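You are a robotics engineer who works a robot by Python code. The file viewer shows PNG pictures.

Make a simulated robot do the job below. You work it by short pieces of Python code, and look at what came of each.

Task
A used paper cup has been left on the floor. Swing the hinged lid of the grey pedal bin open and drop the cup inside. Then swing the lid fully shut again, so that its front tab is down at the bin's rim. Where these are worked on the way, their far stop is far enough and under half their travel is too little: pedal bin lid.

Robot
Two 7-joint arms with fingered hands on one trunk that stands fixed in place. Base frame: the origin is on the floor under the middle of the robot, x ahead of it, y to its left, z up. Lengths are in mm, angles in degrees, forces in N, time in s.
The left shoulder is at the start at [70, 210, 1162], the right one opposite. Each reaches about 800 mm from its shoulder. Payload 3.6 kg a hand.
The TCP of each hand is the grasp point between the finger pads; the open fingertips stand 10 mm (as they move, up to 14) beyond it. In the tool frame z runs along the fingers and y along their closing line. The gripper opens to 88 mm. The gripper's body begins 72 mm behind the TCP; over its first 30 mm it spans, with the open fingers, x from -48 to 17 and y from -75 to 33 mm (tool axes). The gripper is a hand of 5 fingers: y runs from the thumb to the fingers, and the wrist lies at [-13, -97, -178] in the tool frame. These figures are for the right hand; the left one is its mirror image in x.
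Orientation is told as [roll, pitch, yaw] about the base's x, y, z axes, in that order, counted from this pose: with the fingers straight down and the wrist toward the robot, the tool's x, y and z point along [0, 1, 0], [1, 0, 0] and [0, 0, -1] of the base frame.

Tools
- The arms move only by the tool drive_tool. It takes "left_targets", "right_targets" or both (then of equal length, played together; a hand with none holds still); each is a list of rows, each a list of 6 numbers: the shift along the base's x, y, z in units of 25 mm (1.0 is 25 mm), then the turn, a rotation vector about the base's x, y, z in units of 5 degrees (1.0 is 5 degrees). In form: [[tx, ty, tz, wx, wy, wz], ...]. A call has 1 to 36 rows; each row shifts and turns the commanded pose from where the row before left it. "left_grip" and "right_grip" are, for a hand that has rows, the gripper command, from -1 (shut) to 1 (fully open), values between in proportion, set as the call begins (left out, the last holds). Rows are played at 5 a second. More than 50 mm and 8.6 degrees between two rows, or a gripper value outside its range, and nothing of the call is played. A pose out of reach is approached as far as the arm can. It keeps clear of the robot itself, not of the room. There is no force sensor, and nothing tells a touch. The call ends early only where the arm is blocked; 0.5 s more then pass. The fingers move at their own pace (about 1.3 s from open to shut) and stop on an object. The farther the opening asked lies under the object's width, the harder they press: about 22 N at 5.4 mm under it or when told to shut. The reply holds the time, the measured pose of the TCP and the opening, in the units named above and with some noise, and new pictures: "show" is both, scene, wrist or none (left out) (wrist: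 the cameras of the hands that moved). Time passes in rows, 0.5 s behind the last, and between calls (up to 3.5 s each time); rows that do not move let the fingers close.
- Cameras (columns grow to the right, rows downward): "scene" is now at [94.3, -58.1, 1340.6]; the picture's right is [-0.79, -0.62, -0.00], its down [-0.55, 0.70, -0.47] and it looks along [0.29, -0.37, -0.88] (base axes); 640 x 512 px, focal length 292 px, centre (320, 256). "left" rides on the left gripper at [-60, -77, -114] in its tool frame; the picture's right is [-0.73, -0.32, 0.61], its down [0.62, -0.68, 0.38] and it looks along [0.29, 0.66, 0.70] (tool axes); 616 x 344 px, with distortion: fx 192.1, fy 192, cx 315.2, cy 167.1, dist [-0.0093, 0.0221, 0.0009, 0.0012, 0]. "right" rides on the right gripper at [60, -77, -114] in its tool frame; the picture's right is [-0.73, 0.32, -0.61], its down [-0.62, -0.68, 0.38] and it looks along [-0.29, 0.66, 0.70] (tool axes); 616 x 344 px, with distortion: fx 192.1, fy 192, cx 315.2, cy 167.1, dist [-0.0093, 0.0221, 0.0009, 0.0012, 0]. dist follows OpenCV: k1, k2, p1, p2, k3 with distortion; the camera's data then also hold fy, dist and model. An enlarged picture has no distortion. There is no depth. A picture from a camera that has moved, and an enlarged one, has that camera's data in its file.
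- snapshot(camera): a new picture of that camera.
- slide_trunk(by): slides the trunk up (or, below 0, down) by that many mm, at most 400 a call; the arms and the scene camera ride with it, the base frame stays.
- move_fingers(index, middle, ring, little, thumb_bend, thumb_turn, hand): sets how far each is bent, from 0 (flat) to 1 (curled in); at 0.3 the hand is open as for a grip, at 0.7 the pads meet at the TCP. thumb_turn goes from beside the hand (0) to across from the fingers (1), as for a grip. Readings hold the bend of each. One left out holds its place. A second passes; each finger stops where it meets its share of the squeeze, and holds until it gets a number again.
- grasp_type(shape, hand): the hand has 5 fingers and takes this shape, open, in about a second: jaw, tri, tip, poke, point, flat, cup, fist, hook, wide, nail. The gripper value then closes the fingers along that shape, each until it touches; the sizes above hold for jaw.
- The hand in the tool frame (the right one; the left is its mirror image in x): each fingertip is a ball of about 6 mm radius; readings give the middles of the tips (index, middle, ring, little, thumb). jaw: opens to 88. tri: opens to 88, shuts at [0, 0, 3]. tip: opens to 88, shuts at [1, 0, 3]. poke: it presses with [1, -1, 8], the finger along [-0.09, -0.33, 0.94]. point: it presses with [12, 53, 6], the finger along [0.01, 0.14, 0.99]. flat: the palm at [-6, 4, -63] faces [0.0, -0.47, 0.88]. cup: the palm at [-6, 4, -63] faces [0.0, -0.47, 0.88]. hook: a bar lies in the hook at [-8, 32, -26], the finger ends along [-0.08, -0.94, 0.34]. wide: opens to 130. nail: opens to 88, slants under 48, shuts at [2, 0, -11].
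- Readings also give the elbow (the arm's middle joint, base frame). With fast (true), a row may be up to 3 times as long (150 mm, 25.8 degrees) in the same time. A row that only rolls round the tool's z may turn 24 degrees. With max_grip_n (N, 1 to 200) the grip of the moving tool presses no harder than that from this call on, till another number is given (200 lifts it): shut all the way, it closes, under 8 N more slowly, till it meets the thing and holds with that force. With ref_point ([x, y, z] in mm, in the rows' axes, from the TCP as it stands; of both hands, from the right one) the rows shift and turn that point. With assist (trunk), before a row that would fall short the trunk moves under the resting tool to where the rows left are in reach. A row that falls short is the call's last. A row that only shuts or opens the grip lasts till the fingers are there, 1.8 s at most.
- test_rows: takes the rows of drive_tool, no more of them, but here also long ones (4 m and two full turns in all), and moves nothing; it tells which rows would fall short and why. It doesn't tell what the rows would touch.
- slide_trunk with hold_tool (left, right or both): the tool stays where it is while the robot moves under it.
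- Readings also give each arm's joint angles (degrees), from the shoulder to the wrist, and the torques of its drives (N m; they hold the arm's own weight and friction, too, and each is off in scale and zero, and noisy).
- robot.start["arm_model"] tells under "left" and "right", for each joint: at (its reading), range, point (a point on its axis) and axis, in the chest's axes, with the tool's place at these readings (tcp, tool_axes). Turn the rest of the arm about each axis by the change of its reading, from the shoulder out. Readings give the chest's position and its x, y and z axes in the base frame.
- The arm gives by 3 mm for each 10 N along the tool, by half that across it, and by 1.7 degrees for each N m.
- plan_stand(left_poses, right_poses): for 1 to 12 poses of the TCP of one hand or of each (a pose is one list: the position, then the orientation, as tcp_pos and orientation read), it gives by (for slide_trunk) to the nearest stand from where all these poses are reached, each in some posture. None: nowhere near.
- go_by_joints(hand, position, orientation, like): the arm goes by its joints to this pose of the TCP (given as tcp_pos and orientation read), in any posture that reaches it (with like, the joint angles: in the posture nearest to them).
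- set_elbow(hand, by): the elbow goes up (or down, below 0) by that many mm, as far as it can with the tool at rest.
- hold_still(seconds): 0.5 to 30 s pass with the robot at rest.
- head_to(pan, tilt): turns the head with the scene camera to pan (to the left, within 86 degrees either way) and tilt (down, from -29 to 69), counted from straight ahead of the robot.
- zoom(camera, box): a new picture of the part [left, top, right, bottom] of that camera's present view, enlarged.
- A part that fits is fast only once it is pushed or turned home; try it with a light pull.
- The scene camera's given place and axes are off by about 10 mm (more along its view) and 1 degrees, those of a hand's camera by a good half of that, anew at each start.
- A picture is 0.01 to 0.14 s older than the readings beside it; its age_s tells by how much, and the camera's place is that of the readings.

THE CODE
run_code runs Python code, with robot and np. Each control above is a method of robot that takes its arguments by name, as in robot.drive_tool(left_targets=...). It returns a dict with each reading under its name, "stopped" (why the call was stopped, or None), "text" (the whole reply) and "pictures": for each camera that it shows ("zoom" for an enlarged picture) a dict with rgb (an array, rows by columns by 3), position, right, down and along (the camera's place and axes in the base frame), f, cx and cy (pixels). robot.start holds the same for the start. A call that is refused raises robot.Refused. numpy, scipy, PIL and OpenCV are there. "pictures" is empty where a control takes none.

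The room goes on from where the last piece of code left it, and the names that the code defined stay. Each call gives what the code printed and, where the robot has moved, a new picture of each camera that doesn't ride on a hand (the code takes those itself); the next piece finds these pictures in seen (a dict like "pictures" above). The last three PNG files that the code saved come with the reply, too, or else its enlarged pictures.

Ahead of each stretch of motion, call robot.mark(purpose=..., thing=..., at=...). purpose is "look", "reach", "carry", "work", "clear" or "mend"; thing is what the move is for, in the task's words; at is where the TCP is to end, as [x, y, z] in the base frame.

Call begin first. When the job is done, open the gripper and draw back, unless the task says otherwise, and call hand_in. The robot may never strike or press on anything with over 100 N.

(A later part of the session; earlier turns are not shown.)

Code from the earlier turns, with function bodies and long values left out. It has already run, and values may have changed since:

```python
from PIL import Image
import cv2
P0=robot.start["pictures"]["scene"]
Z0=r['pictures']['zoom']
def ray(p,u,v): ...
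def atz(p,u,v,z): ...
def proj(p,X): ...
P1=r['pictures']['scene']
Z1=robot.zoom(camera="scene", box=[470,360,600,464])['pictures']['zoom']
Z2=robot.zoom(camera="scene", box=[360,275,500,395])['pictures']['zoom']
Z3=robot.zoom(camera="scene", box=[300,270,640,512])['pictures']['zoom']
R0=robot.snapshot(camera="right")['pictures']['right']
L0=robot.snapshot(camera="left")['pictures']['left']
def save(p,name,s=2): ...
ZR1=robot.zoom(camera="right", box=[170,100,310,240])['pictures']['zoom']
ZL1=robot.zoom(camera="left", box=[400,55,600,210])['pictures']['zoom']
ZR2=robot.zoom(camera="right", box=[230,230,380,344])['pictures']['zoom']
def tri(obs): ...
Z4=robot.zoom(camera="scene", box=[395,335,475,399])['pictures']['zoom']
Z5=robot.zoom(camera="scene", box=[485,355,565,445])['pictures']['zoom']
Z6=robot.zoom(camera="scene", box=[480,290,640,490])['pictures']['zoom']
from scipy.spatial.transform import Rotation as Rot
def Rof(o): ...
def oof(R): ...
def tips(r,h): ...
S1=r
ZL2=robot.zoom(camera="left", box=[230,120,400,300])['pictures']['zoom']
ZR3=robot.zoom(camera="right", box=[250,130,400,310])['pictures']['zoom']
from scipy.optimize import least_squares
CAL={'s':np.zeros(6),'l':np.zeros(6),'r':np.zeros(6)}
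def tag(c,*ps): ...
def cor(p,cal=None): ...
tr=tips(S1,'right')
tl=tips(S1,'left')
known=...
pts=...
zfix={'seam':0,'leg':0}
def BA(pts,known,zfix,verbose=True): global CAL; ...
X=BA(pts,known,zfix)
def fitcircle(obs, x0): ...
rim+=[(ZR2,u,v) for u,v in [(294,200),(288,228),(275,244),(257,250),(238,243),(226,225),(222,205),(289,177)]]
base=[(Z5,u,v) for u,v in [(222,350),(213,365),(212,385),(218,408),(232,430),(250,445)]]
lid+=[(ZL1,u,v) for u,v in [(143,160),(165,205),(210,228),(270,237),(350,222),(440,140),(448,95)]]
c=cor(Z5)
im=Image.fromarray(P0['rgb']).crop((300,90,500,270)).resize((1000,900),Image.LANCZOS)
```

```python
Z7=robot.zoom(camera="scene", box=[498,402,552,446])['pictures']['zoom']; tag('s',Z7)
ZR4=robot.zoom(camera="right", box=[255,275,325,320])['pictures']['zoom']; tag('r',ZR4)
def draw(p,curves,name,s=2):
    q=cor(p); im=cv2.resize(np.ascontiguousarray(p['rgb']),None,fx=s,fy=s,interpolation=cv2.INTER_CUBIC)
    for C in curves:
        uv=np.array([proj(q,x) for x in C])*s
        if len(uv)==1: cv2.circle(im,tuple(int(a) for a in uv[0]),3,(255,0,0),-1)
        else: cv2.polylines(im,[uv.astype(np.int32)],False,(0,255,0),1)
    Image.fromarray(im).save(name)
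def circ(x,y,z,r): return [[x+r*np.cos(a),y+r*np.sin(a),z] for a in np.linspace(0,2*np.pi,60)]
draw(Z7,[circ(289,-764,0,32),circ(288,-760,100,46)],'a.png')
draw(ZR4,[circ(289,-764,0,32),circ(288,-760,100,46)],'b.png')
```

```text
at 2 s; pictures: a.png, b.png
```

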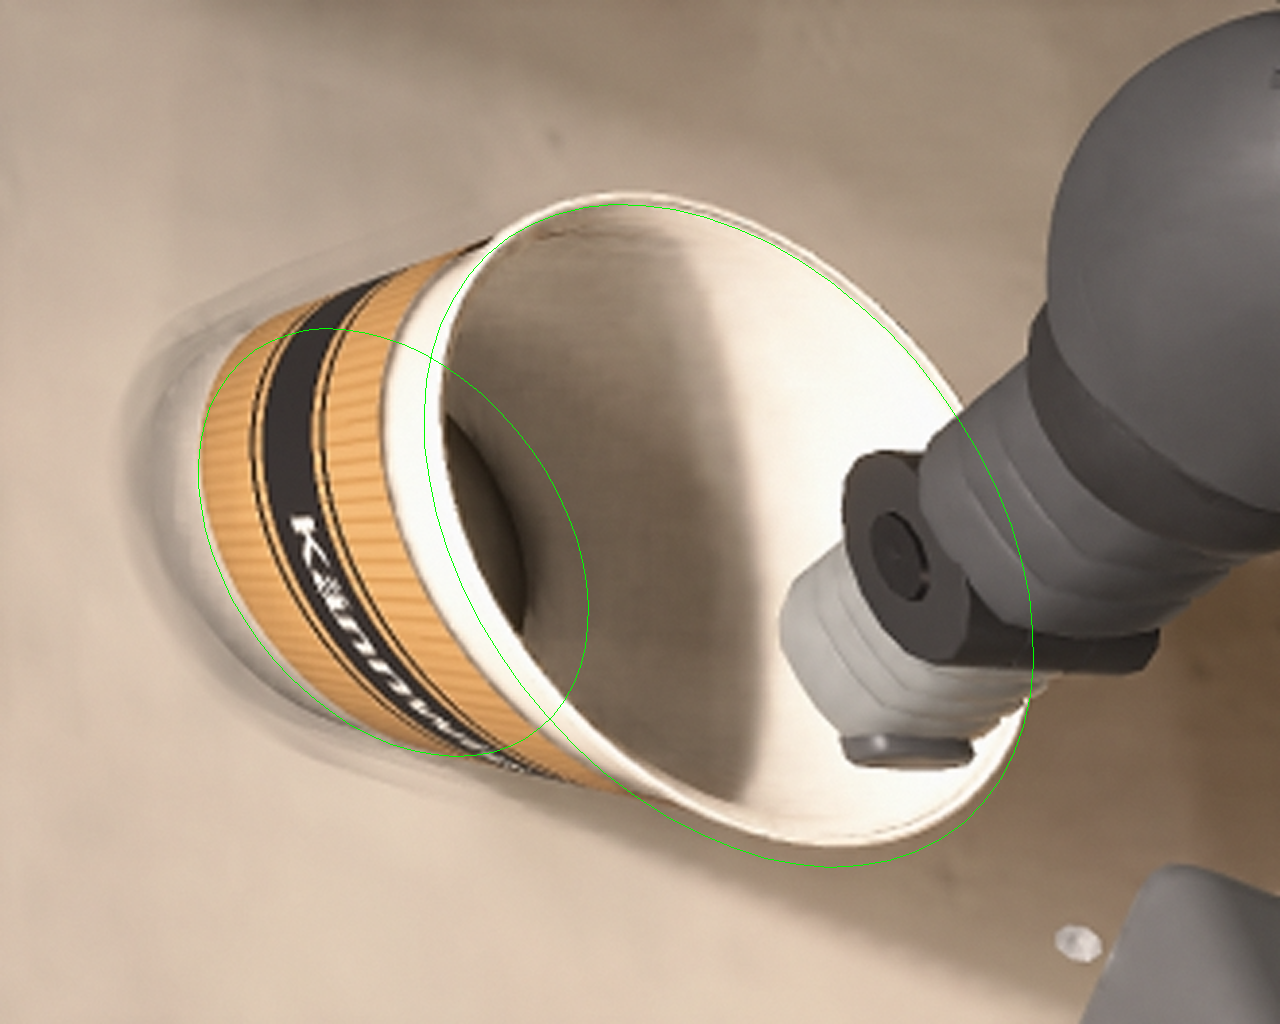

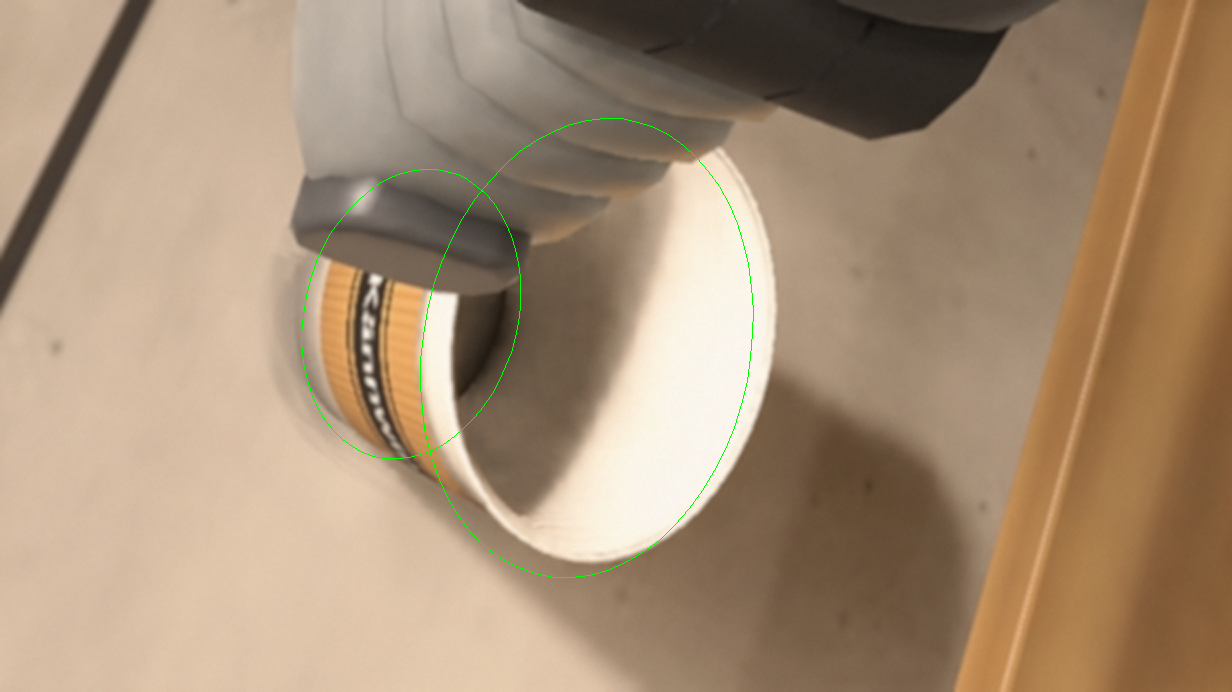

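```python
def und(p,u,v):
    K=np.array([[p['f'],0,p['cx']],[0,p['fy'],p['cy']],[0,0,1]])
    x=cv2.undistortPoints(np.array([[[u,v]]],float),K,np.array(p['dist']))[0,0]
    return p['cx']+p['f']*x[0],p['cy']+p['f']*x[1]
for uv in [(111,467),(102,525)]:
    print(uv,tri([(cor(Z3),128,343),(cor(R0),*und(R0,uv[0]/2,uv[1]/2))]), tri([(cor(L0),*und(L0,565,312.5)),(cor(R0),*und(R0,uv[0]/2,uv[1]/2))]))
print(tri([(cor(Z3),128,343),(cor(L0),*und(L0,565,312.5))]))
AM=robot.start['arm_model']
def fk(h,q,chest=(0,-2,1161.4)):
    m=AM[h]; R=np.eye(3); t=np.zeros(3); P=[]
    for i in range(7):
        a=np.array(m['axis'][i]); a=a/np.linalg.norm(a); p=np.array(m['point'][i])
        P.append(R@p+t)
        Ri=Rot.from_rotvec(a*np.radians(q[i]-m['at'][i])).as_matrix()
        t=R@(p-Ri@p)+t; R=R@Ri
    c=np.array(chest)
    return R@np.array(m['tcp'])+t+c, R@np.array(m['tool_axes']).T, np.array(P)+c
def ik(h,pos,R,q0,H,w=0.02):
    rg=np.array(AM[h]['range']); q0=np.clip(q0,rg[:,0]+1.01,rg[:,1]-1.01)
    def res(q):
        p,Rr,_=fk(h,q,(0,-2,H))
        return np.r_[p-pos,Rot.from_matrix(Rr@R.T).as_rotvec()*300,w*(q-q0)]
    s=least_squares(res,q0,bounds=(rg[:,0]+1,rg[:,1]-1))
    return s.x,np.linalg.norm(s.fun[:6]),fk(h,s.x,(0,-2,H))[2]
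lid2=[(Z2,u,v) for u,v in [(176,170),(300,338),(230,293),(188,228),(470,282),(484,215)]]+[(ZL1,u,v) for u,v in [(165,205),(210,229),(270,237),(350,222),(440,142)]]
for z in (340,345,350):
    s=least_squares(lambda x:[np.linalg.norm(atz(cor(p),u,v,z)[:2]-x[:2])-x[2] for p,u,v in lid2],[537,-327,120]); print(z,s.x,np.round(s.fun,1))
yaw=24.6; U=np.array([np.cos(np.radians(yaw)),np.sin(np.radians(yaw)),0]); AX=np.array([-U[1],U[0],0])
HG=np.array([644,-278,348.]); G0=np.array([410,-385,350.])
def lidpt(a,p=None):
    p=G0 if p is None else p
    return HG+Rot.from_rotvec(AX*np.radians(a)).apply(p-HG)
for H in (760,650,560):
    q=np.array([0,40,0,110,0,0,0.])
    print('H',H)
    for a in (0,20,40,60,80,100,110):
        pit=-75+a*0.65
        q,e,P=ik('right',lidpt(a),Rof([0,pit,yaw]),q,H)
        print(a,pit,lidpt(a),q,round(e,1),'elbow',P[3],'wr',P[5])
```

```text
(111, 467) (array([ 182.4, -148.9,  237.3]), [1.0, 1.0]) (array([ 182. , -150.1,  240.1]), [0.6, 0.6])
(102, 525) (array([ 164.3, -164.2,  172.2]), [23.3, 23.3]) (array([ 151.3, -158.7,  101.3]), [13.4, 13.4])
(array([ 182.9, -149.3,  240.6]), [1.0, 1.0])
340 [ 538.4 -329.7  127.4] [-1.4  1.3  0.4 -1.7 -0.7  1.4  1.1  0.3  0.6  1.  -2.4]
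345 [ 536.4 -327.9  126.8] [-1.5  1.3  0.4 -1.7 -0.6  1.5  1.   0.4  0.8  1.1 -2.7]
350 [ 534.3 -326.2  126.2] [-1.5  1.3  0.4 -1.7 -0.5  1.6  0.8  0.5  0.9  1.2 -3. ]
H 760
0 -75.0 [ 410. -385.  350.] [-10.9  36.6  -8.   55.6   6.5  75.6  32.2] 0.0 elbow [  50.9 -390.5  511.1] wr [ 236.2 -478.4  302.4]
20 -62.0 [ 424.7 -378.3  437.9] [-31.5  49.3   5.5  93.1  10.5  42.7  35.9] 0.0 elbow [  -8.9 -445.3  577. ] wr [ 245.8 -474.1  435.8]
40 -49.0 [ 465.9 -359.4  514.9] [-38.5  65.   15.7 111.3  15.5  15.7  44.4] 0.0 elbow [  15.2 -491.9  647.4] wr [ 291.3 -453.2  558.5]
60 -36.0 [ 528.5 -330.7  571.8] [  7.1  85.6 -23.3 113.5  62.7  -4.1  17. ] 0.2 elbow [ 100.6 -515.5  729.5] wr [ 367.3 -418.2  658.7]
80 -23.0 [ 605.1 -295.7  601.7] [ 43.6  61.2 -34.6  99.8  70.  -45.2   1.6] 0.0 elbow [ 198.9 -471.6  660. ] wr [ 466.  -373.2  727.6]
100 -10.0 [ 686.4 -258.5  601. ] [ 65.3  39.7 -44.7  71.5  65.9 -62.6  -5.6] 0.0 elbow [ 304.8 -390.7  675.5] wr [ 576.7 -322.5  759.4]
110 -3.5 [ 725.7 -240.5  589.1] [ 74.4  26.9 -48.1  48.   65.  -65.1 -14.1] 0.0 elbow [ 348.  -329.8  703.5] wr [ 633.1 -296.7  760.7]
H 650
0 -75.0 [ 410. -385.  350.] [-29.8  45.    6.   88.3  13.5  57.   33.1] 0.0 elbow [ -11.7 -429.9  450. ] wr [ 236.2 -478.4  302.4]
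20 -62.0 [ 424.7 -378.3  437.9] [-47.5  55.   26.5 112.   15.2  30.5  42. ] 0.0 elbow [ -34.4 -469.4  519.9] wr [ 245.8 -474.1  435.8]
40 -49.0 [ 465.9 -359.4  514.9] [-65.   71.2  52.5 122.    8.    8.6  67.3] 0.0 elbow [   7.2 -508.3  602.2] wr [ 291.3 -453.2  558.5]
60 -36.0 [ 528.5 -330.7  571.8] [-57.7  88.6  59.7 116.8  87.4 -19.1   3.1] 0.1 elbow [  92.4 -517.8  647.9] wr [ 367.4 -418.3  658.7]
80 -23.0 [ 605.1 -295.7  601.7] [-57.4 112.4  62.4  98.3  96.8 -31.3   6.3] 0.0 elbow [ 195.6 -484.2  715.3] wr [ 466.  -373.2  727.6]
100 -10.0 [ 686.4 -258.5  601. ] [-65.  137.1  66.1  67.1 113.2 -44.5  -5.6] 0.0 elbow [ 294.9 -399.5  742.8] wr [ 576.7 -322.5  759.4]
110 -3.5 [ 725.7 -240.5  589.1] [-65.  146.   59.3  56.8 122.2 -46.2 -10. ] 24.2 elbow [ 319.1 -361.2  750.7] wr [ 605.6 -301.6  756.2]
H 560
0 -75.0 [ 410. -385.  350.] [-40.5  47.   21.8 105.7  14.3  44.8  39.2] 0.0 elbow [ -40.6 -442.4  390.2] wr [ 236.2 -478.4  302.4]
20 -62.0 [ 424.7 -378.3  437.9] [-58.7  57.6  47.1 122.1  14.5  22.2  54.3] 0.0 elbow [ -45.  -481.   467.8] wr [ 245.8 -474.1  435.8]
40 -49.0 [ 465.9 -359.4  514.9] [-65.   71.   70.3 124.9 -60.9  14.1 147.1] 0.1 elbow [   6.6 -509.5  520.6] wr [ 291.3 -453.3  558.5]
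60 -36.0 [ 528.5 -330.7  571.8] [  7.  107.7  -1.  113.7 -62.7  15.7 171. ] 0.0 elbow [  87.3 -502.7  656.7] wr [ 367.5 -418.3  658.8]
80 -23.0 [ 605.1 -295.7  601.7] [-25.9 128.8  27.8  91.3 -42.8  26.6 165.3] 0.0 elbow [ 181.4 -440.7  732.2] wr [ 466.  -373.1  727.6]
100 -10.0 [ 686.4 -258.5  601. ] [-51.9 146.   51.7  55.7 -45.5  50.4 164.8] 0.0 elbow [ 290.9 -362.9  711.5] wr [ 576.7 -322.5  759.4]
110 -3.5 [ 725.7 -240.5  589.1] [-65.  146.   76.8  50.9 -68.7  60.1 171. ] 35.3 elbow [ 317.4 -358.4  668.8] wr [ 594.8 -305.9  745.8]
at 2 s; pictures: none, as the robot has not moved
```

```python
from scipy.spatial.transform import Slerp
CMD={'left':(np.array([345.,-35,755]),Rof([0,0,0])),'right':(np.array([250.,-376.6,740]),Rof([0,0,0]))}
def rows_of(start,poses):
    p,R=start; out=[]
    for p2,R2 in poses:
        out.append(list((np.array(p2)-p)/25)+list(np.degrees(Rot.from_matrix(R2@R.T).as_rotvec())/5)); p,R=np.array(p2,float),R2
    return [[float(round(v,4)) for v in r] for r in out]
def gripR(a,rel,yo=0):
    # hand pose on the tab at lid angle a; rel: pitch against the lid, yo: turn about the tab's normal
    Rz=lambda t:Rot.from_euler('z',t,degrees=True).as_matrix()
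    return Rot.from_rotvec(AX*np.radians(a+rel)).as_matrix()@Rz(yaw+yo)@Rof([0,-90,0])
for H in (761,700):
  for yo in (0,-20):
    dz=np.array([0,0,1161-H])
    Rg=gripR(0,12,yo)
    poses=[(G0-Rg[:,2]*70+dz,Rg),(G0+dz,Rg)]+[(lidpt(a)+dz,gripR(a,12-a*0.25,yo)) for a in range(10,111,10)]
    t=robot.test_rows(right_targets=rows_of(CMD['right'],poses))
    print(H,yo,t['text'])
print({k:v for k,v in t.items() if k!='text'})
```

```text
761 0 right hand would fall short: row 2, 8 (row 2: joint 6 at its end (1 is at the shoulder); short by 47.0 mm and 1.0 degrees; another posture of the arm reaches the last pose; with assist the robot looks for a place from which the rows are in reach)
right fingertips at the last pose, as now bent (base frame): [[767.0, -214.0, 984.0], [774.0, -227.0, 983.0], [780.0, -239.0, 986.0], [784.0, -251.0, 1002.0], [679.0, -260.0, 993.0]]
761 -20 every row is in reach
right fingertips at the last pose, as now bent (base frame): [[767.0, -215.0, 982.0], [774.0, -227.0, 986.0], [780.0, -238.0, 993.0], [782.0, -244.0, 1013.0], [679.0, -260.0, 993.0]]
700 0 right hand would fall short: row 13 (row 13: joint 1, 2 at its end (1 is at the shoulder); short by 32.0 mm and 5.0 degrees; another posture of the arm reaches the last pose; with assist the robot looks for a place from which the rows are in reach)
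right fingertips at the last pose, as now bent (base frame): [[767.0, -214.0, 1045.0], [774.0, -227.0, 1044.0], [780.0, -239.0, 1047.0], [784.0, -251.0, 1063.0], [679.0, -260.0, 1054.0]]
700 -20 every row is in reach
right fingertips at the last pose, as now bent (base frame): [[767.0, -215.0, 1043.0], [774.0, -227.0, 1047.0], [780.0, -238.0, 1054.0], [782.0, -244.0, 1074.0], [679.0, -260.0, 1054.0]]
{'stopped': None, 'every row is in reach': '', 'right fingertips at the last pose, as now bent (base frame)': [[767.0, -215.0, 1043.0], [774.0, -227.0, 1047.0], [780.0, -238.0, 1054.0], [782.0, -244.0, 1074.0], [679.0, -260.0, 1054.0]], 'pictures': {}}
at 2 s; pictures: scene
```

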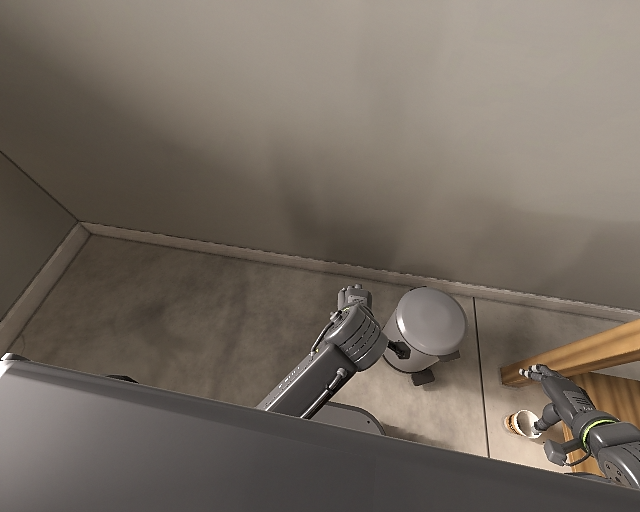

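```python
def ease(n):
    t=np.linspace(0,1,n+1)[1:]; return 0.5*t+0.5*(t*t*(3-2*t))
def line(start,end,n):
    s=Slerp([0,1],Rot.from_matrix([start[1],end[1]]))
    return [(start[0]+(np.array(end[0])-start[0])*t,s(min(t,1)).as_matrix()) for t in ease(n)]
def sim(h,poses,q,H,every=1):
    for i,(p,R) in enumerate(poses):
        q,e,P=ik(h,p,R,q,H)
        if i%every==0 or i==len(poses)-1: print(i,p,q,round(e,1),'elb',P[3],'wr',P[5])
    return q
YO=-18
Rg=gripR(0,12,YO); pre=G0-Rg[:,2]*75
pr=line(CMD['right'],(pre+[0,0,400],Rg),14)
pl=line(CMD['left'],(np.array([420,260,900.]),Rof([0,-30,0])),14)
q=sim('right',pr,np.array(AM['right']['at']),1161,4)
q=sim('right',[(G0,Rg)]+[(lidpt(a),gripR(a,12-a*.25,YO)) for a in range(10,111,10)],q,761,2)
sim('left',pl,np.array(AM['left']['at']),1161,4)
print(robot.test_rows(left_targets=rows_of(CMD['left'],pl),right_targets=rows_of(CMD['right'],pr))['text'])
dz=np.array([0,0,400])
print(robot.test_rows(right_targets=rows_of(CMD['right'],pr+[(G0+dz,Rg)]+[(lidpt(a)+dz,gripR(a,12-a*.25,YO)) for a in range(10,111,10)]))['text'])
```

```text
0 [ 253.7 -377.3  741.1] [-64.2  43.5  21.9 127.6  25.  -28.9  24.4] 0.0 elb [-112.1 -429.9 1044.1] wr [ 146.6 -390.8  912.9]
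4 [ 278.2 -381.9  748.1] [-61.8  35.3  19.3 118.9  19.3   0.1  19. ] 0.0 elb [-133.2 -395.7 1021.9] wr [ 114.9 -402.2  866.8]
8 [ 308.7 -387.7  756.8] [-49.8  30.4  12.9  99.5  14.8  36.9  16.3] 0.0 elb [-111.6 -371.5  971.3] wr [ 110.3 -418.2  786.3]
12 [ 333.2 -392.3  763.8] [-33.6  27.5   7.8  77.9  11.7  66.   16.7] 0.0 elb [ -56.  -355.8  920.6] wr [ 139.7 -430.9  716.3]
13 [ 336.9 -393.   764.8] [-30.7  27.    7.1  74.   11.3  70.6  17. ] 0.0 elb [ -43.9 -353.4  913.3] wr [ 146.8 -432.8  706. ]
0 [ 410. -385.  350.] [-16.5  26.1   2.4  63.9   8.7  68.   17.4] 0.0 elb [  19.6 -347.1  489.9] wr [ 219.9 -424.8  291.2]
2 [ 424.7 -378.3  437.9] [-33.3  34.2  12.  101.6  10.8  30.9  17.3] 0.0 elb [ -43.7 -388.4  537. ] wr [ 226.6 -421.7  430.1]
4 [ 465.9 -359.4  514.9] [-33.2  47.5  16.8 121.3  15.1  -4.1  21.7] 0.0 elb [ -16.8 -442.7  578.4] wr [ 272.1 -400.9  558.7]
6 [ 528.5 -330.7  571.8] [ -4.7  65.2  -0.5 123.3  28.6 -33.9  23.6] 0.0 elb [  88.2 -489.   631. ] wr [ 351.  -364.7  664.2]
8 [ 605.1 -295.7  601.7] [ 38.1  50.4 -24.4 107.6  41.  -63.7   4.8] 0.0 elb [ 217.1 -439.3  617.1] wr [ 454.8 -317.2  736.4]
10 [ 686.4 -258.5  601. ] [ 61.7  31.3 -36.8  76.6  39.2 -75.8  -7. ] 0.0 elb [ 319.4 -355.3  653.6] wr [ 572.2 -263.5  768.8]
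11 [ 725.7 -240.5  589.1] [ 71.9  19.9 -40.9  51.9  37.9 -74.3 -14.7] 0.0 elb [ 356.9 -297.1  691.2] wr [ 632.2 -236.   769.2]
0 [348.2 -22.3 761.2] [-11.8  -4.1 -43.1 117.4 -34.6 -80.   35.5] 0.0 elb [ 28.2 167.7 858.4] wr [247.4  -9.7 936.9]
4 [369.3  60.7 802. ] [-13.7   7.2 -35.6 131.7 -27.9 -76.8  31.8] 0.0 elb [ 20.3 231.3 857.4] wr [243.8  73.3 961. ]
8 [395.7 164.3 853. ] [-17.2  22.7 -19.  142.4 -13.6 -67.6  31.9] 0.0 elb [ 11.2 319.3 878.7] wr [243.2 176.9 986.3]
12 [416.8 247.3 893.8] [-23.1  41.   -3.  143.   -2.7 -53.9  42.6] 3.4 elb [  5.4 409.8 935.1] wr [ 248.7  261.  1000.9]
13 [420. 260. 900.] [-25.   42.8   0.3 143.   -1.2 -51.6  43.5] 1.5 elb [  1.3 418.3 944.2] wr [ 248.2  273.2 1004.6]
every row is in reach
left fingertips at the last pose, as now bent (base frame): [[463.0, 256.0, 924.0], [465.0, 270.0, 924.0], [463.0, 284.0, 926.0], [453.0, 297.0, 939.0], [377.0, 261.0, 876.0]]
right fingertips at the last pose, as now bent (base frame): [[346.0, -382.0, 813.0], [349.0, -396.0, 814.0], [348.0, -410.0, 816.0], [334.0, -425.0, 818.0], [327.0, -396.0, 716.0]]
every row is in reach
right fingertips at the last pose, as now bent (base frame): [[767.0, -215.0, 982.0], [774.0, -227.0, 986.0], [780.0, -238.0, 993.0], [782.0, -245.0, 1012.0], [679.0, -260.0, 993.0]]
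at 2 s; pictures: scene
```

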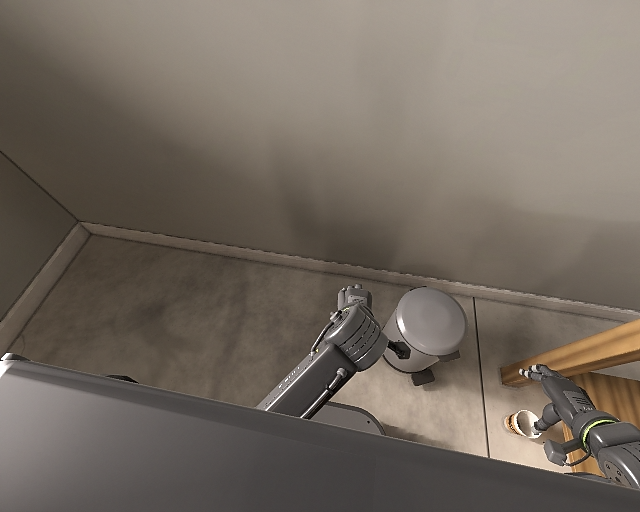

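```python
def show(r,hs=('right',)):
    print('t',r['time_s'],'stopped',r['stopped'],'chest',r.get('chest position'))
    for h in hs:
        print(h,r[h+'_tcp_pos'],r[h+'_orientation'],'w',r[h+'_width'],'elbow',r[h+'_elbow'])
        print('  q',r[h+'_joint angles'],'tq',r[h+'_joint torques'],'bend',r[h+'_bend'])
        print('  cmd',CMD[h][0],oof(CMD[h][1]))
def drive(right=None,left=None,**kw):
    global last
    if right is not None: kw['right_targets']=rows_of(CMD['right'],right)
    if left is not None: kw['left_targets']=rows_of(CMD['left'],left)
    r=robot.drive_tool(**kw)
    if right is not None: CMD['right']=(np.array(right[-1][0],float),right[-1][1])
    if left is not None: CMD['left']=(np.array(left[-1][0],float),left[-1][1])
    last=r
    for k,p in r['pictures'].items(): p['cam']=k[0]
    if r['stopped']: print(r['text'])
    return r
pl=line(CMD['left'],(np.array([450,350,900.]),Rof([0,-35,0])),14)
t=robot.test_rows(left_targets=rows_of(CMD['left'],pl),right_targets=rows_of(CMD['right'],pr)); print(t['text'][:60])
if 'every row' in t['text']:
    robot.mark(purpose="reach",thing="front tab of the pedal bin lid",at=[float(v) for v in pre+[0,0,400]])
    r=drive(right=pr,left=pl,right_grip=0.1)
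    show(r,('right','left')); print(r['text'])
```

```text
every row is in reach
left fingertips at the last pose, as n
t 5.1 stopped None chest [-0.1, 0.9, 1163.4]
right [335.1, -391.6, 765.0] [-18.2, -77.6, 24.8] w 48.0 elbow [-44.1, -353.5, 917.8]
  q [-31.2, 27.0, 7.0, 74.4, 11.4, 70.4, 16.5] tq [-1.05, 5.36, 2.62, 2.48, 0.29, 0.42, -0.04] bend [0.48, 0.48, 0.48, 0.48, 0.49, 1.0]
  cmd [ 336.9 -393.   764.8] [-18.  -78.   24.6]
left [450.5, 351.1, 900.7] [-0.1, -35.0, -0.3] w 87.4 elbow [-14.1, 439.0, 971.7]
  q [-31.3, 45.5, 16.6, 130.3, 13.9, -31.5, 35.5] tq [2.32, 8.47, 6.4, 3.91, -0.42, 0.47, -0.1] bend [0.3, 0.3, 0.3, 0.3, 0.3, 0.97]
  cmd [450. 350. 900.] [  0. -35.   0.]
time_s: 5.1
left_tcp_pos: [450.5, 351.1, 900.7]
left_orientation: [-0.1, -35.0, -0.3]
left_width: 87.4
left_shape: jaw
left_bend: [0.3, 0.3, 0.3, 0.3, 0.3, 0.97]
left_fingertips: [[-4.6, 49.4, 2.9], [8.9, 49.7, 2.4], [23.0, 50.1, 0.7], [35.7, 47.5, -15.6], [0.8, -50.0, 1.1]]
left_joint angles: [-31.3, 45.5, 16.6, 130.3, 13.9, -31.5, 35.5]
left_joint torques: [2.32, 8.47, 6.4, 3.91, -0.42, 0.47, -0.1]
left_elbow: [-14.1, 439.0, 971.7]
right_tcp_pos: [335.1, -391.6, 765.0]
right_orientation: [-18.2, -77.6, 24.8]
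right_width: 48.0
right_shape: jaw
right_bend: [0.48, 0.48, 0.48, 0.48, 0.49, 1.0]
right_fingertips: [[4.8, 29.9, 3.8], [-9.0, 30.3, 2.8], [-22.8, 31.1, -0.2], [-36.4, 33.4, -9.9], [-0.2, -30.8, 2.0]]
right_joint angles: [-31.2, 27.0, 7.0, 74.4, 11.4, 70.4, 16.5]
right_joint torques: [-1.05, 5.36, 2.62, 2.48, 0.29, 0.42, -0.04]
right_elbow: [-44.1, -353.5, 917.8]
left joints allow a turn about the tool's z of: [40.0, -80.0]
right joints allow a turn about the tool's z of: [100.0, -150.0]
trunk travel left (down, up): [-698.0, 242.0]
chest position: [-0.1, 0.9, 1163.4]
chest axes: [[1.0, 0.0, -0.0003], [0.0, 1.0, -0.0001], [0.0003, 0.0001, 1.0]]
head pan, tilt: [10.0, 60.0]
at 5 s; pictures: scene
```

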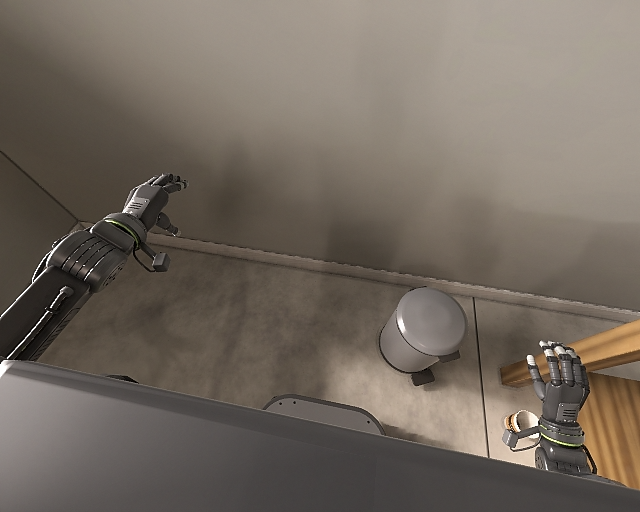

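```python
robot.mark(purpose="reach",thing="front tab of the pedal bin lid",at=[float(v) for v in pre])
r=robot.slide_trunk(by=-400)
for h in CMD: CMD[h]=(CMD[h][0]+[0,0,-400],CMD[h][1])
show(r,('right','left'))
r=robot.head_to(pan=-35,tilt=48); S2=r
P2=r['pictures']['scene']; tag('s',P2)
R2=robot.snapshot(camera='right')['pictures']['right']; tag('r',R2); save(R2,'r.png')
```

```text
t 10.6 stopped None chest [0.3, -0.7, 763.6]
right [334.9, -391.4, 367.6] [-18.1, -77.7, 24.7] w 48.0 elbow [-42.3, -355.8, 520.1]
  q [-31.1, 27.2, 6.8, 74.3, 11.7, 70.5, 16.3] tq [-1.04, 5.33, 2.33, 2.49, 0.19, 0.42, 0.01] bend [0.48, 0.48, 0.48, 0.48, 0.49, 1.0]
  cmd [ 336.9 -393.   364.8] [-18.  -78.   24.6]
left [450.0, 350.6, 502.8] [0.0, -35.0, -0.3] w 87.4 elbow [-15.4, 432.9, 569.0]
  q [-31.3, 45.4, 16.6, 130.2, 13.7, -31.4, 35.5] tq [2.18, 8.55, 6.17, 3.67, -0.4, 0.64, -0.11] bend [0.3, 0.3, 0.3, 0.3, 0.3, 0.97]
  cmd [450. 350. 500.] [  0. -35.   0.]
at 12 s; pictures: scene, r.png
```

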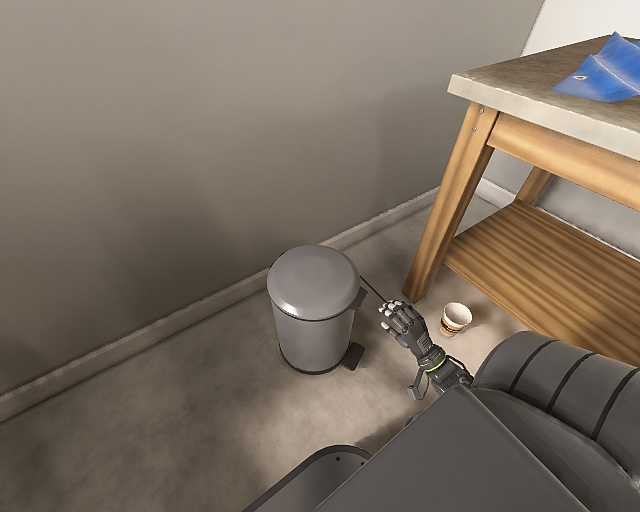

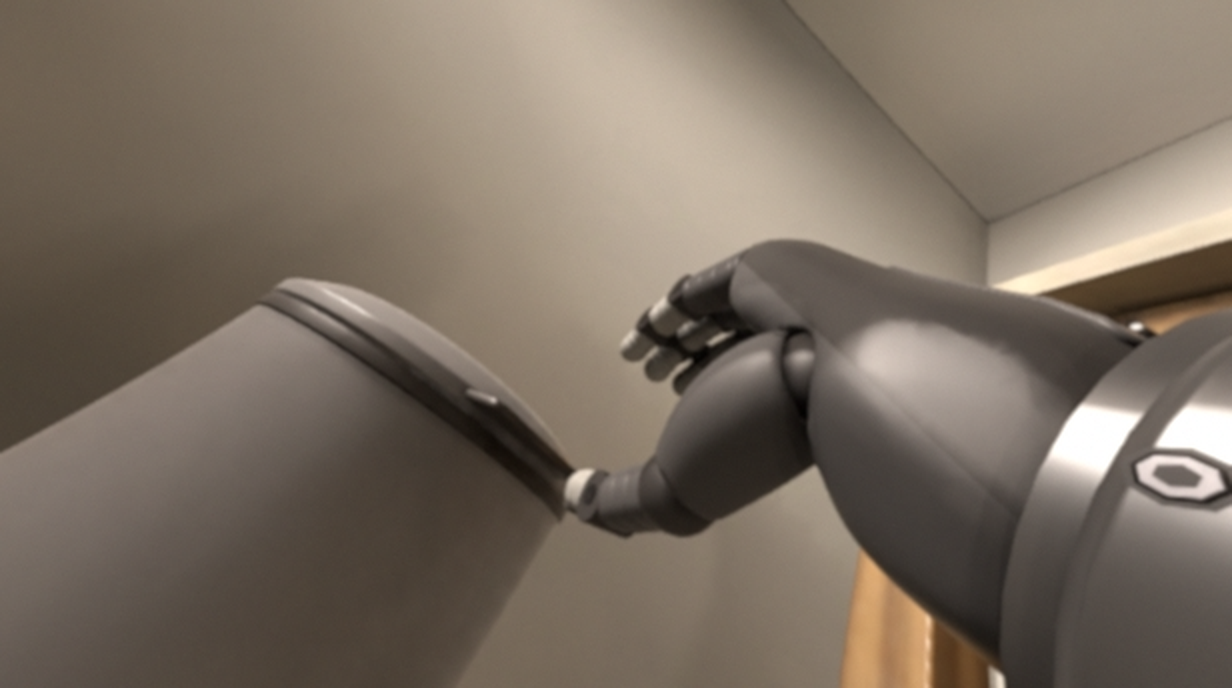

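```python
def zoom(cam,box):
    p=robot.zoom(camera=cam,box=box)['pictures']['zoom']; p['cam']=cam[0]; return p
Z8=zoom('scene',[260,230,420,358])
ZR5=zoom('right',[200,160,330,270])
Z9=zoom('scene',[395,235,535,347])
tab=[X['RL'],X['OL'],X['OR'],X['RR']]
tp=[[t] for t in tips(S2,'right')]
draw(Z8,[tab,[X['HL'],X['HR']]]+tp,'a.png')
draw(ZR5,[tab]+tp,'b.png')
draw(Z9,[circ(289,-757,0,31),circ(289,-757,115,45)],'c.png')
```

```text
at 12 s; pictures: a.png, b.png, c.png
```

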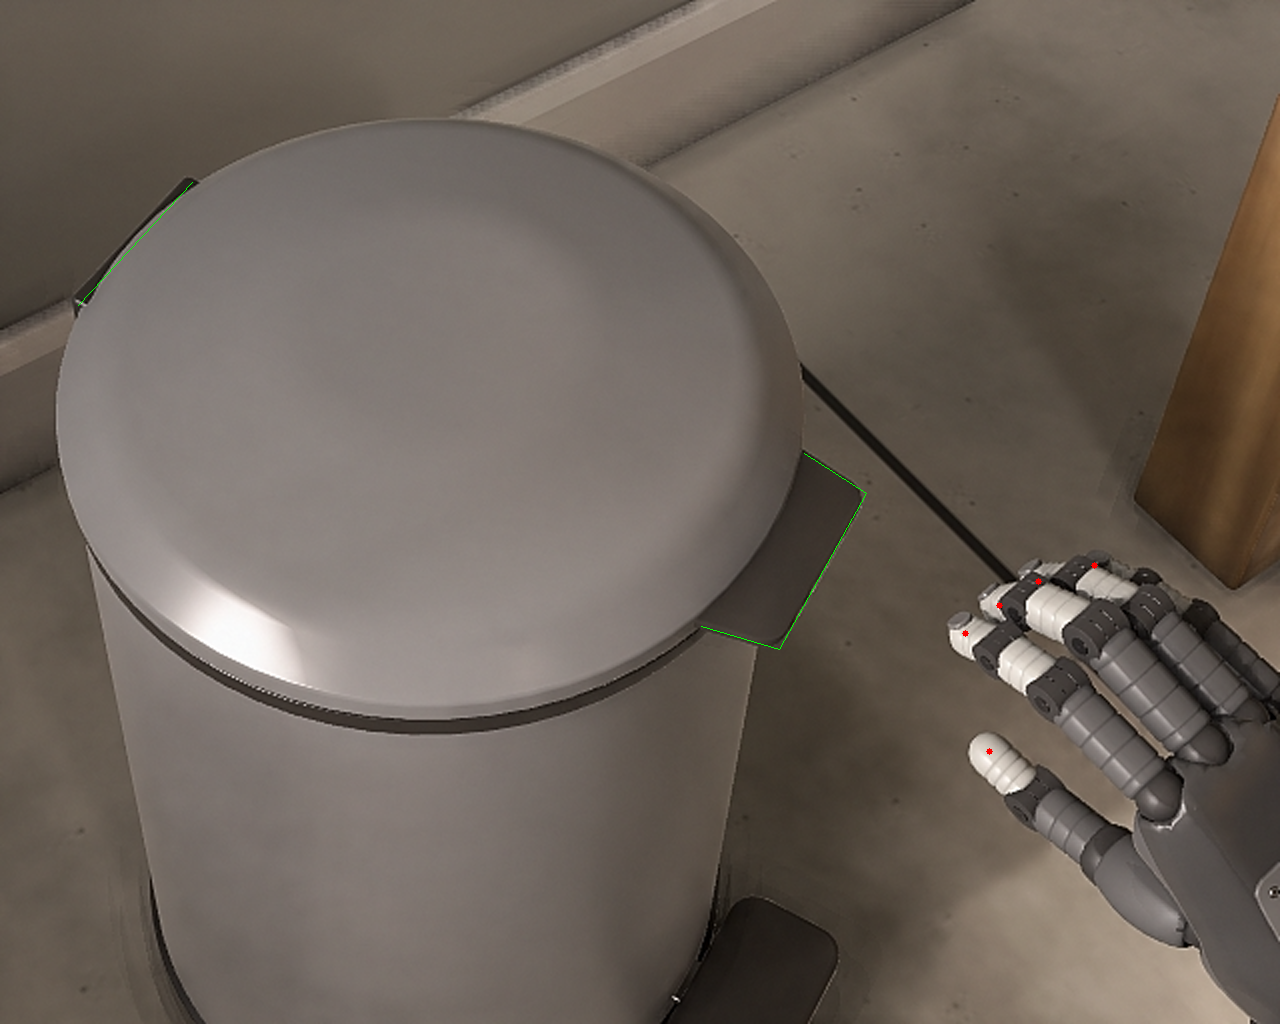

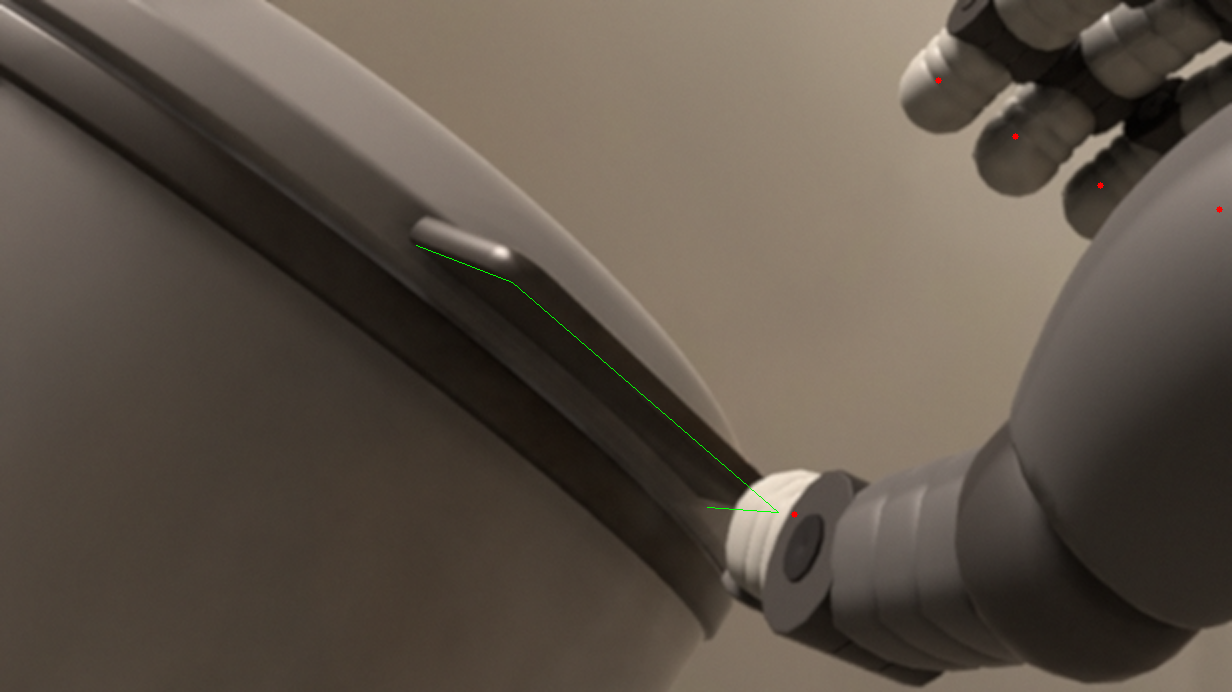

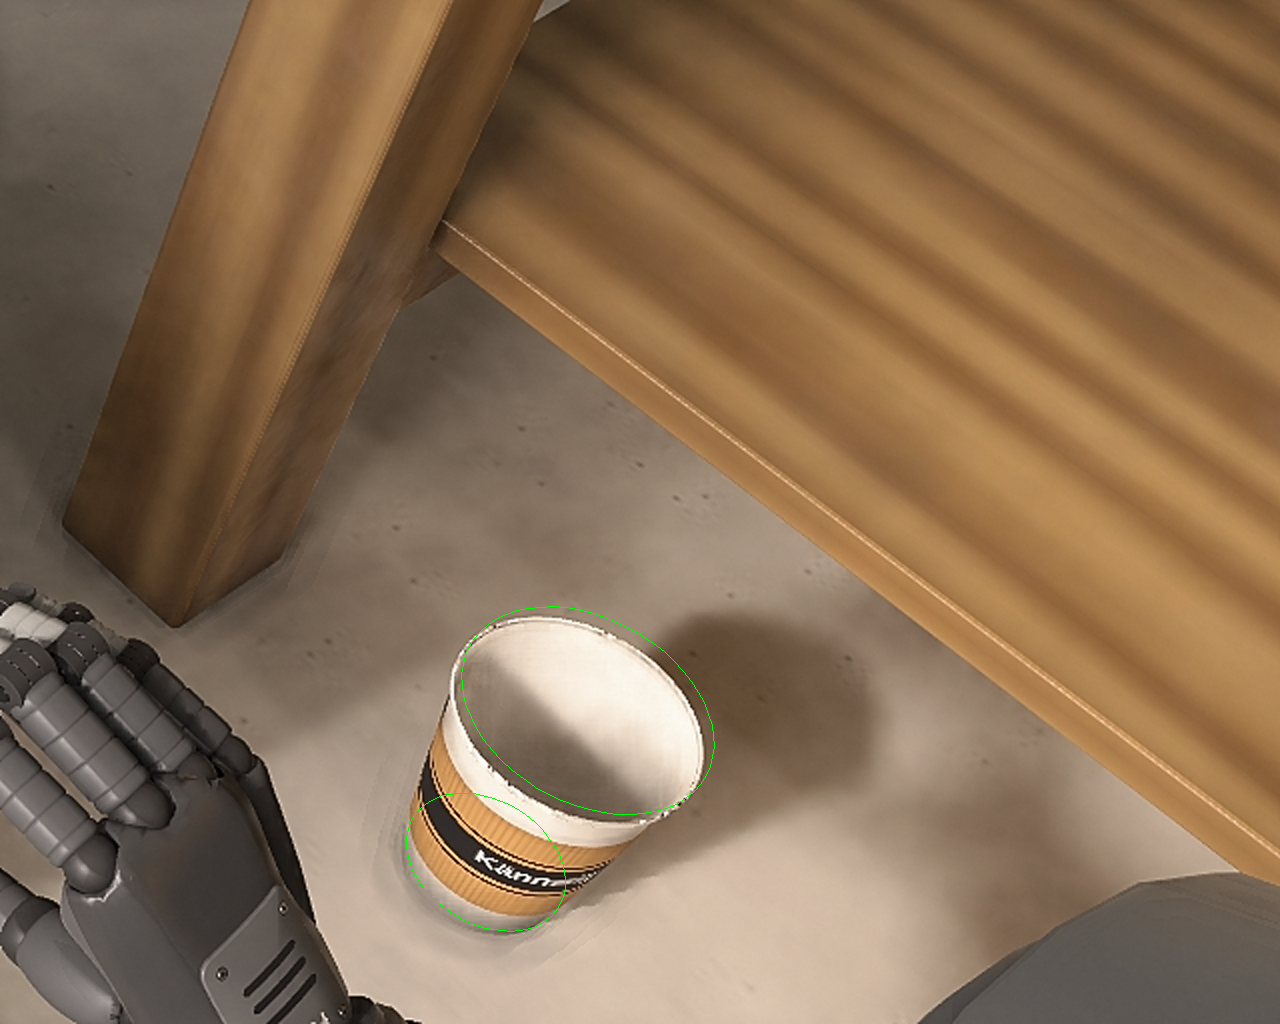

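```python
t2=tips(S2,'right')
known2=known+[(Z8,494,376,t2[4],1.5),(Z8,482,319,t2[0],2),(ZR5,470,46,t2[0],1),(ZR5,507,77,t2[1],1)]
pts['OL'].append((Z8,389,325)); pts['OR'].append((Z8,433,247)); pts['RL'].append((Z8,350,313)); pts['RR'].append((Z8,401.5,226))
pts['RL'].append((ZR5,211,108)); pts['OL'].append((ZR5,259,126))
pts['HL'].append((Z8,37,149)); pts['HR'].append((Z8,94,88.5))
pts['leg'].append((Z9,31,263)); pts['leg2']=[(Z5,191,169),(Z9,88,315)]; zfix['leg2']=0
X=BA(pts,known2,zfix)
rim=[(Z7,u/2,v/2) for u,v in [(630,191),(490,243),(437,400),(520,650),(680,806),(830,846),(980,790),(960,405),(800,240)]]
rim+=[(Z9,u/2,v/2) for u,v in [(540,616),(470,640),(450,690),(500,782),(620,826),(690,800),(706,745),(680,680),(610,632)]]
print('rim',fitcircle(rim,[280,-700,100,45]))
c=cor(Z9)
print('base',[atz(c,u/2,v/2,0) for u,v in [(404,845),(420,890),(460,922),(510,934),(550,922)]])
for z in (150,180,200,220,250):
    print('shelf',z,[atz(cor(p),u,v,z) for p,u,v in [(Z9,222,111),(Z9,600,400),(Z5,543,378),(Z5,566,485),(ZR2,381,125),(ZR2,321,344)]])
for uv in [(452,74),(447,92),(640,117),(486,146),(640,213)]:
    o,d=ray(cor(P2),*uv); print(uv,[o+d*(y-o[1])/d[1] for y in (-700,-745)])
print(tri([(cor(P2),452,74),(cor(P0),332.5,120.5)]))
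```

```text
known s [1.2 0.6]
known s [0.2 1.6]
known s [-1.1 -0.8]
known l [-0.2  0.4]
known l [ 0.4 -0.4]
known l [1.3 0.4]
known l [-0.8 -0.2]
known r [0.5 1.2]
known r [-0.4  1.1]
known r [-0.2  0.9]
known r [-0.   0.2]
known s [ 0.3 -0.3]
known s [ 0.3 -1.4]
known r [-0.4 -0.6]
known r [ 0.1 -1.4]
OL [ 388.2 -355.3  354.7] [0.5, 0.4, 0.6, 0.5, 0.5, 0.3]
OR [ 417.4 -416.7  354.4] [0.9, 2.1, 0.8, 1.4, 0.4]
RL [ 408.5 -340.5  354.8] [0.7, 1.3, 0.8, 0.4, 0.5, 0.5]
RR [ 442.2 -411.3  353.2] [0.4, 1.4, 0.2, 0.5, 0.1]
HL [ 628.2 -241.4  364.3] [0.6, 1.4, 0.4, 0.5]
HR [ 658.4 -303.5  361.7] [0.6, 1.4, 0.5, 0.5]
pOL [ 355.6 -356.8   38.6] [0.5, 0.4, 1.2]
pOR [ 394.7 -441.9   38.1] [1.0, 1.0, 2.4]
pIR [ 437.8 -419.    43.9] [0.5, 0.6, 1.3]
seam [ 831.4 -649.9    0. ] [0.8, 1.3, 0.9]
leg [ 505.8 -735.8   -0.1] [1.0, 1.5, 0.7]
leg2 [ 437.4 -735.8    0. ] [0.4, 0.5]
{'s': [2.76, -7.5, -7.02, 1.01, 0.17, -0.4], 'l': [5.6, 1.3, -0.12, 0.07, 0.22, 0.37], 'r': [3.04, -0.11, 3.75, 0.38, -0.23, -0.07]}
rim (array([ 289.6, -754. ,  109.9,   45.5]), array([-0.3,  0. , -0.9, -0.7,  0.4, -0.5, -0.5, -1. ,  0.2, -0.3,  0.2,
        0.6,  1.1, -0.1,  0.2, -0.1,  1.6, -0.2]))
base [array([ 313.1, -734.5,    0. ]), array([ 296.1, -723.7,    0. ]), array([ 277.8, -725.6,    0. ]), array([ 263.1, -737.8,    0. ]), array([ 257.4, -755.2,    0. ])]
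shelf 150 [array([ 466.3, -875.4,  150. ]), array([ 137. , -873.2,  150. ]), array([ 315.3, -855.8,  150. ]), array([ 257.1, -855.6,  150. ]), array([ 434. , -867.4,  150. ]), array([ 197.5, -867.1,  150. ])]
shelf 180 [array([ 453.8, -845.4,  180. ]), array([ 136.4, -843.4,  180. ]), array([ 310.6, -834.3,  180. ]), array([ 253.9, -834. ,  180. ]), array([ 423. , -844.1,  180. ]), array([ 196.6, -843.8,  180. ])]
shelf 200 [array([ 445.4, -825.5,  200. ]), array([ 136.1, -823.4,  200. ]), array([ 307.5, -819.9,  200. ]), array([ 251.7, -819.7,  200. ]), array([ 415.7, -828.6,  200. ]), array([ 196. , -828.2,  200. ])]
shelf 220 [array([ 437.1, -805.5,  220. ]), array([ 135.7, -803.5,  220. ]), array([ 304.4, -805.6,  220. ]), array([ 249.5, -805.3,  220. ]), array([ 408.4, -813. ,  220. ]), array([ 195.3, -812.7,  220. ])]
shelf 250 [array([ 424.5, -775.5,  250. ]), array([ 135.2, -773.6,  250. ]), array([ 299.7, -784. ,  250. ]), array([ 246.3, -783.8,  250. ]), array([ 397.4, -789.7,  250. ]), array([ 194.4, -789.4,  250. ])]
(452, 74) [array([ 549. , -700. ,  780.2]), array([ 578.7, -745. ,  766.8])]
(447, 92) [array([ 548.2, -700. ,  744.8]), array([ 577.8, -745. ,  728.9])]
(640, 117) [array([ 217.1, -700. ,  799.2]), array([ 223.7, -745. ,  787.1])]
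(486, 146) [array([ 414.7, -700. ,  672.7]), array([ 435. , -745. ,  651.8])]
(640, 213) [array([ 131.8, -700. ,  674.8]), array([ 132.5, -745. ,  654.1])]
(array([ 542.5, -692.2,  782.7]), [1.1, 1.1])
at 12 s; pictures: none, as the robot has not moved
```

```python
yaw=25.4; U=np.array([np.cos(np.radians(yaw)),np.sin(np.radians(yaw)),0]); AX=np.array([-U[1],U[0],0])
HG=np.array([640,-273.5,353.]); G0=np.array([402.8,-386,355.])+7*U
Rg=gripR(0,12,YO)
robot.mark(purpose="reach",thing="front tab of the pedal bin lid",at=[float(v) for v in G0])
r=robot.grasp_type(shape='tri',hand='right'); print(r['right_fingertips'])
def rebase(r,h='right'): CMD[h]=(np.array(r[h+'_tcp_pos'],float),Rof(r[h+'_orientation']))
rebase(r)
r=drive(right=line(CMD['right'],(G0,Rg),6),right_grip=-0.25,show='wrist'); show(r); print(r['right_fingertips'])
tab=[X['RL'],X['OL'],X['OR'],X['RR']]
tp=[[t] for t in tips(r,'right')]
Za=zoom('scene',[320,260,420,340]); Zb=zoom('right',[230,130,400,270])
draw(Za,[tab]+tp,'a.png'); draw(Zb,[tab]+tp,'b.png')
```

```text
[[6.8, 47.2, 3.6], [-8.0, 48.6, 3.9], [-21.2, -7.3, -43.3], [-31.2, -7.7, -48.7], [0.0, -48.0, 1.3]]
t 14.8 stopped None chest [0.5, -0.7, 763.6]
right [409.8, -383.0, 352.2] [-18.3, -78.3, 25.7] w 33.3 elbow [22.2, -348.0, 494.4]
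  q [-16.4, 26.8, 1.5, 63.6, 9.1, 68.8, 17.5] tq [2.9, 5.93, 2.3, 2.63, 0.28, 0.31, -0.07] bend [0.55, 0.55, 0.95, 0.96, 0.55, 1.0]
  cmd [ 409.1 -383.   355. ] [-18.  -78.   25.4]
[[7.5, 21.8, 2.6], [-7.4, 22.2, 2.7], [-20.3, -6.0, -46.1], [-29.8, -7.0, -52.1], [0.5, -22.6, 1.9]]
at 15 s; pictures: scene, a.png, b.png
```

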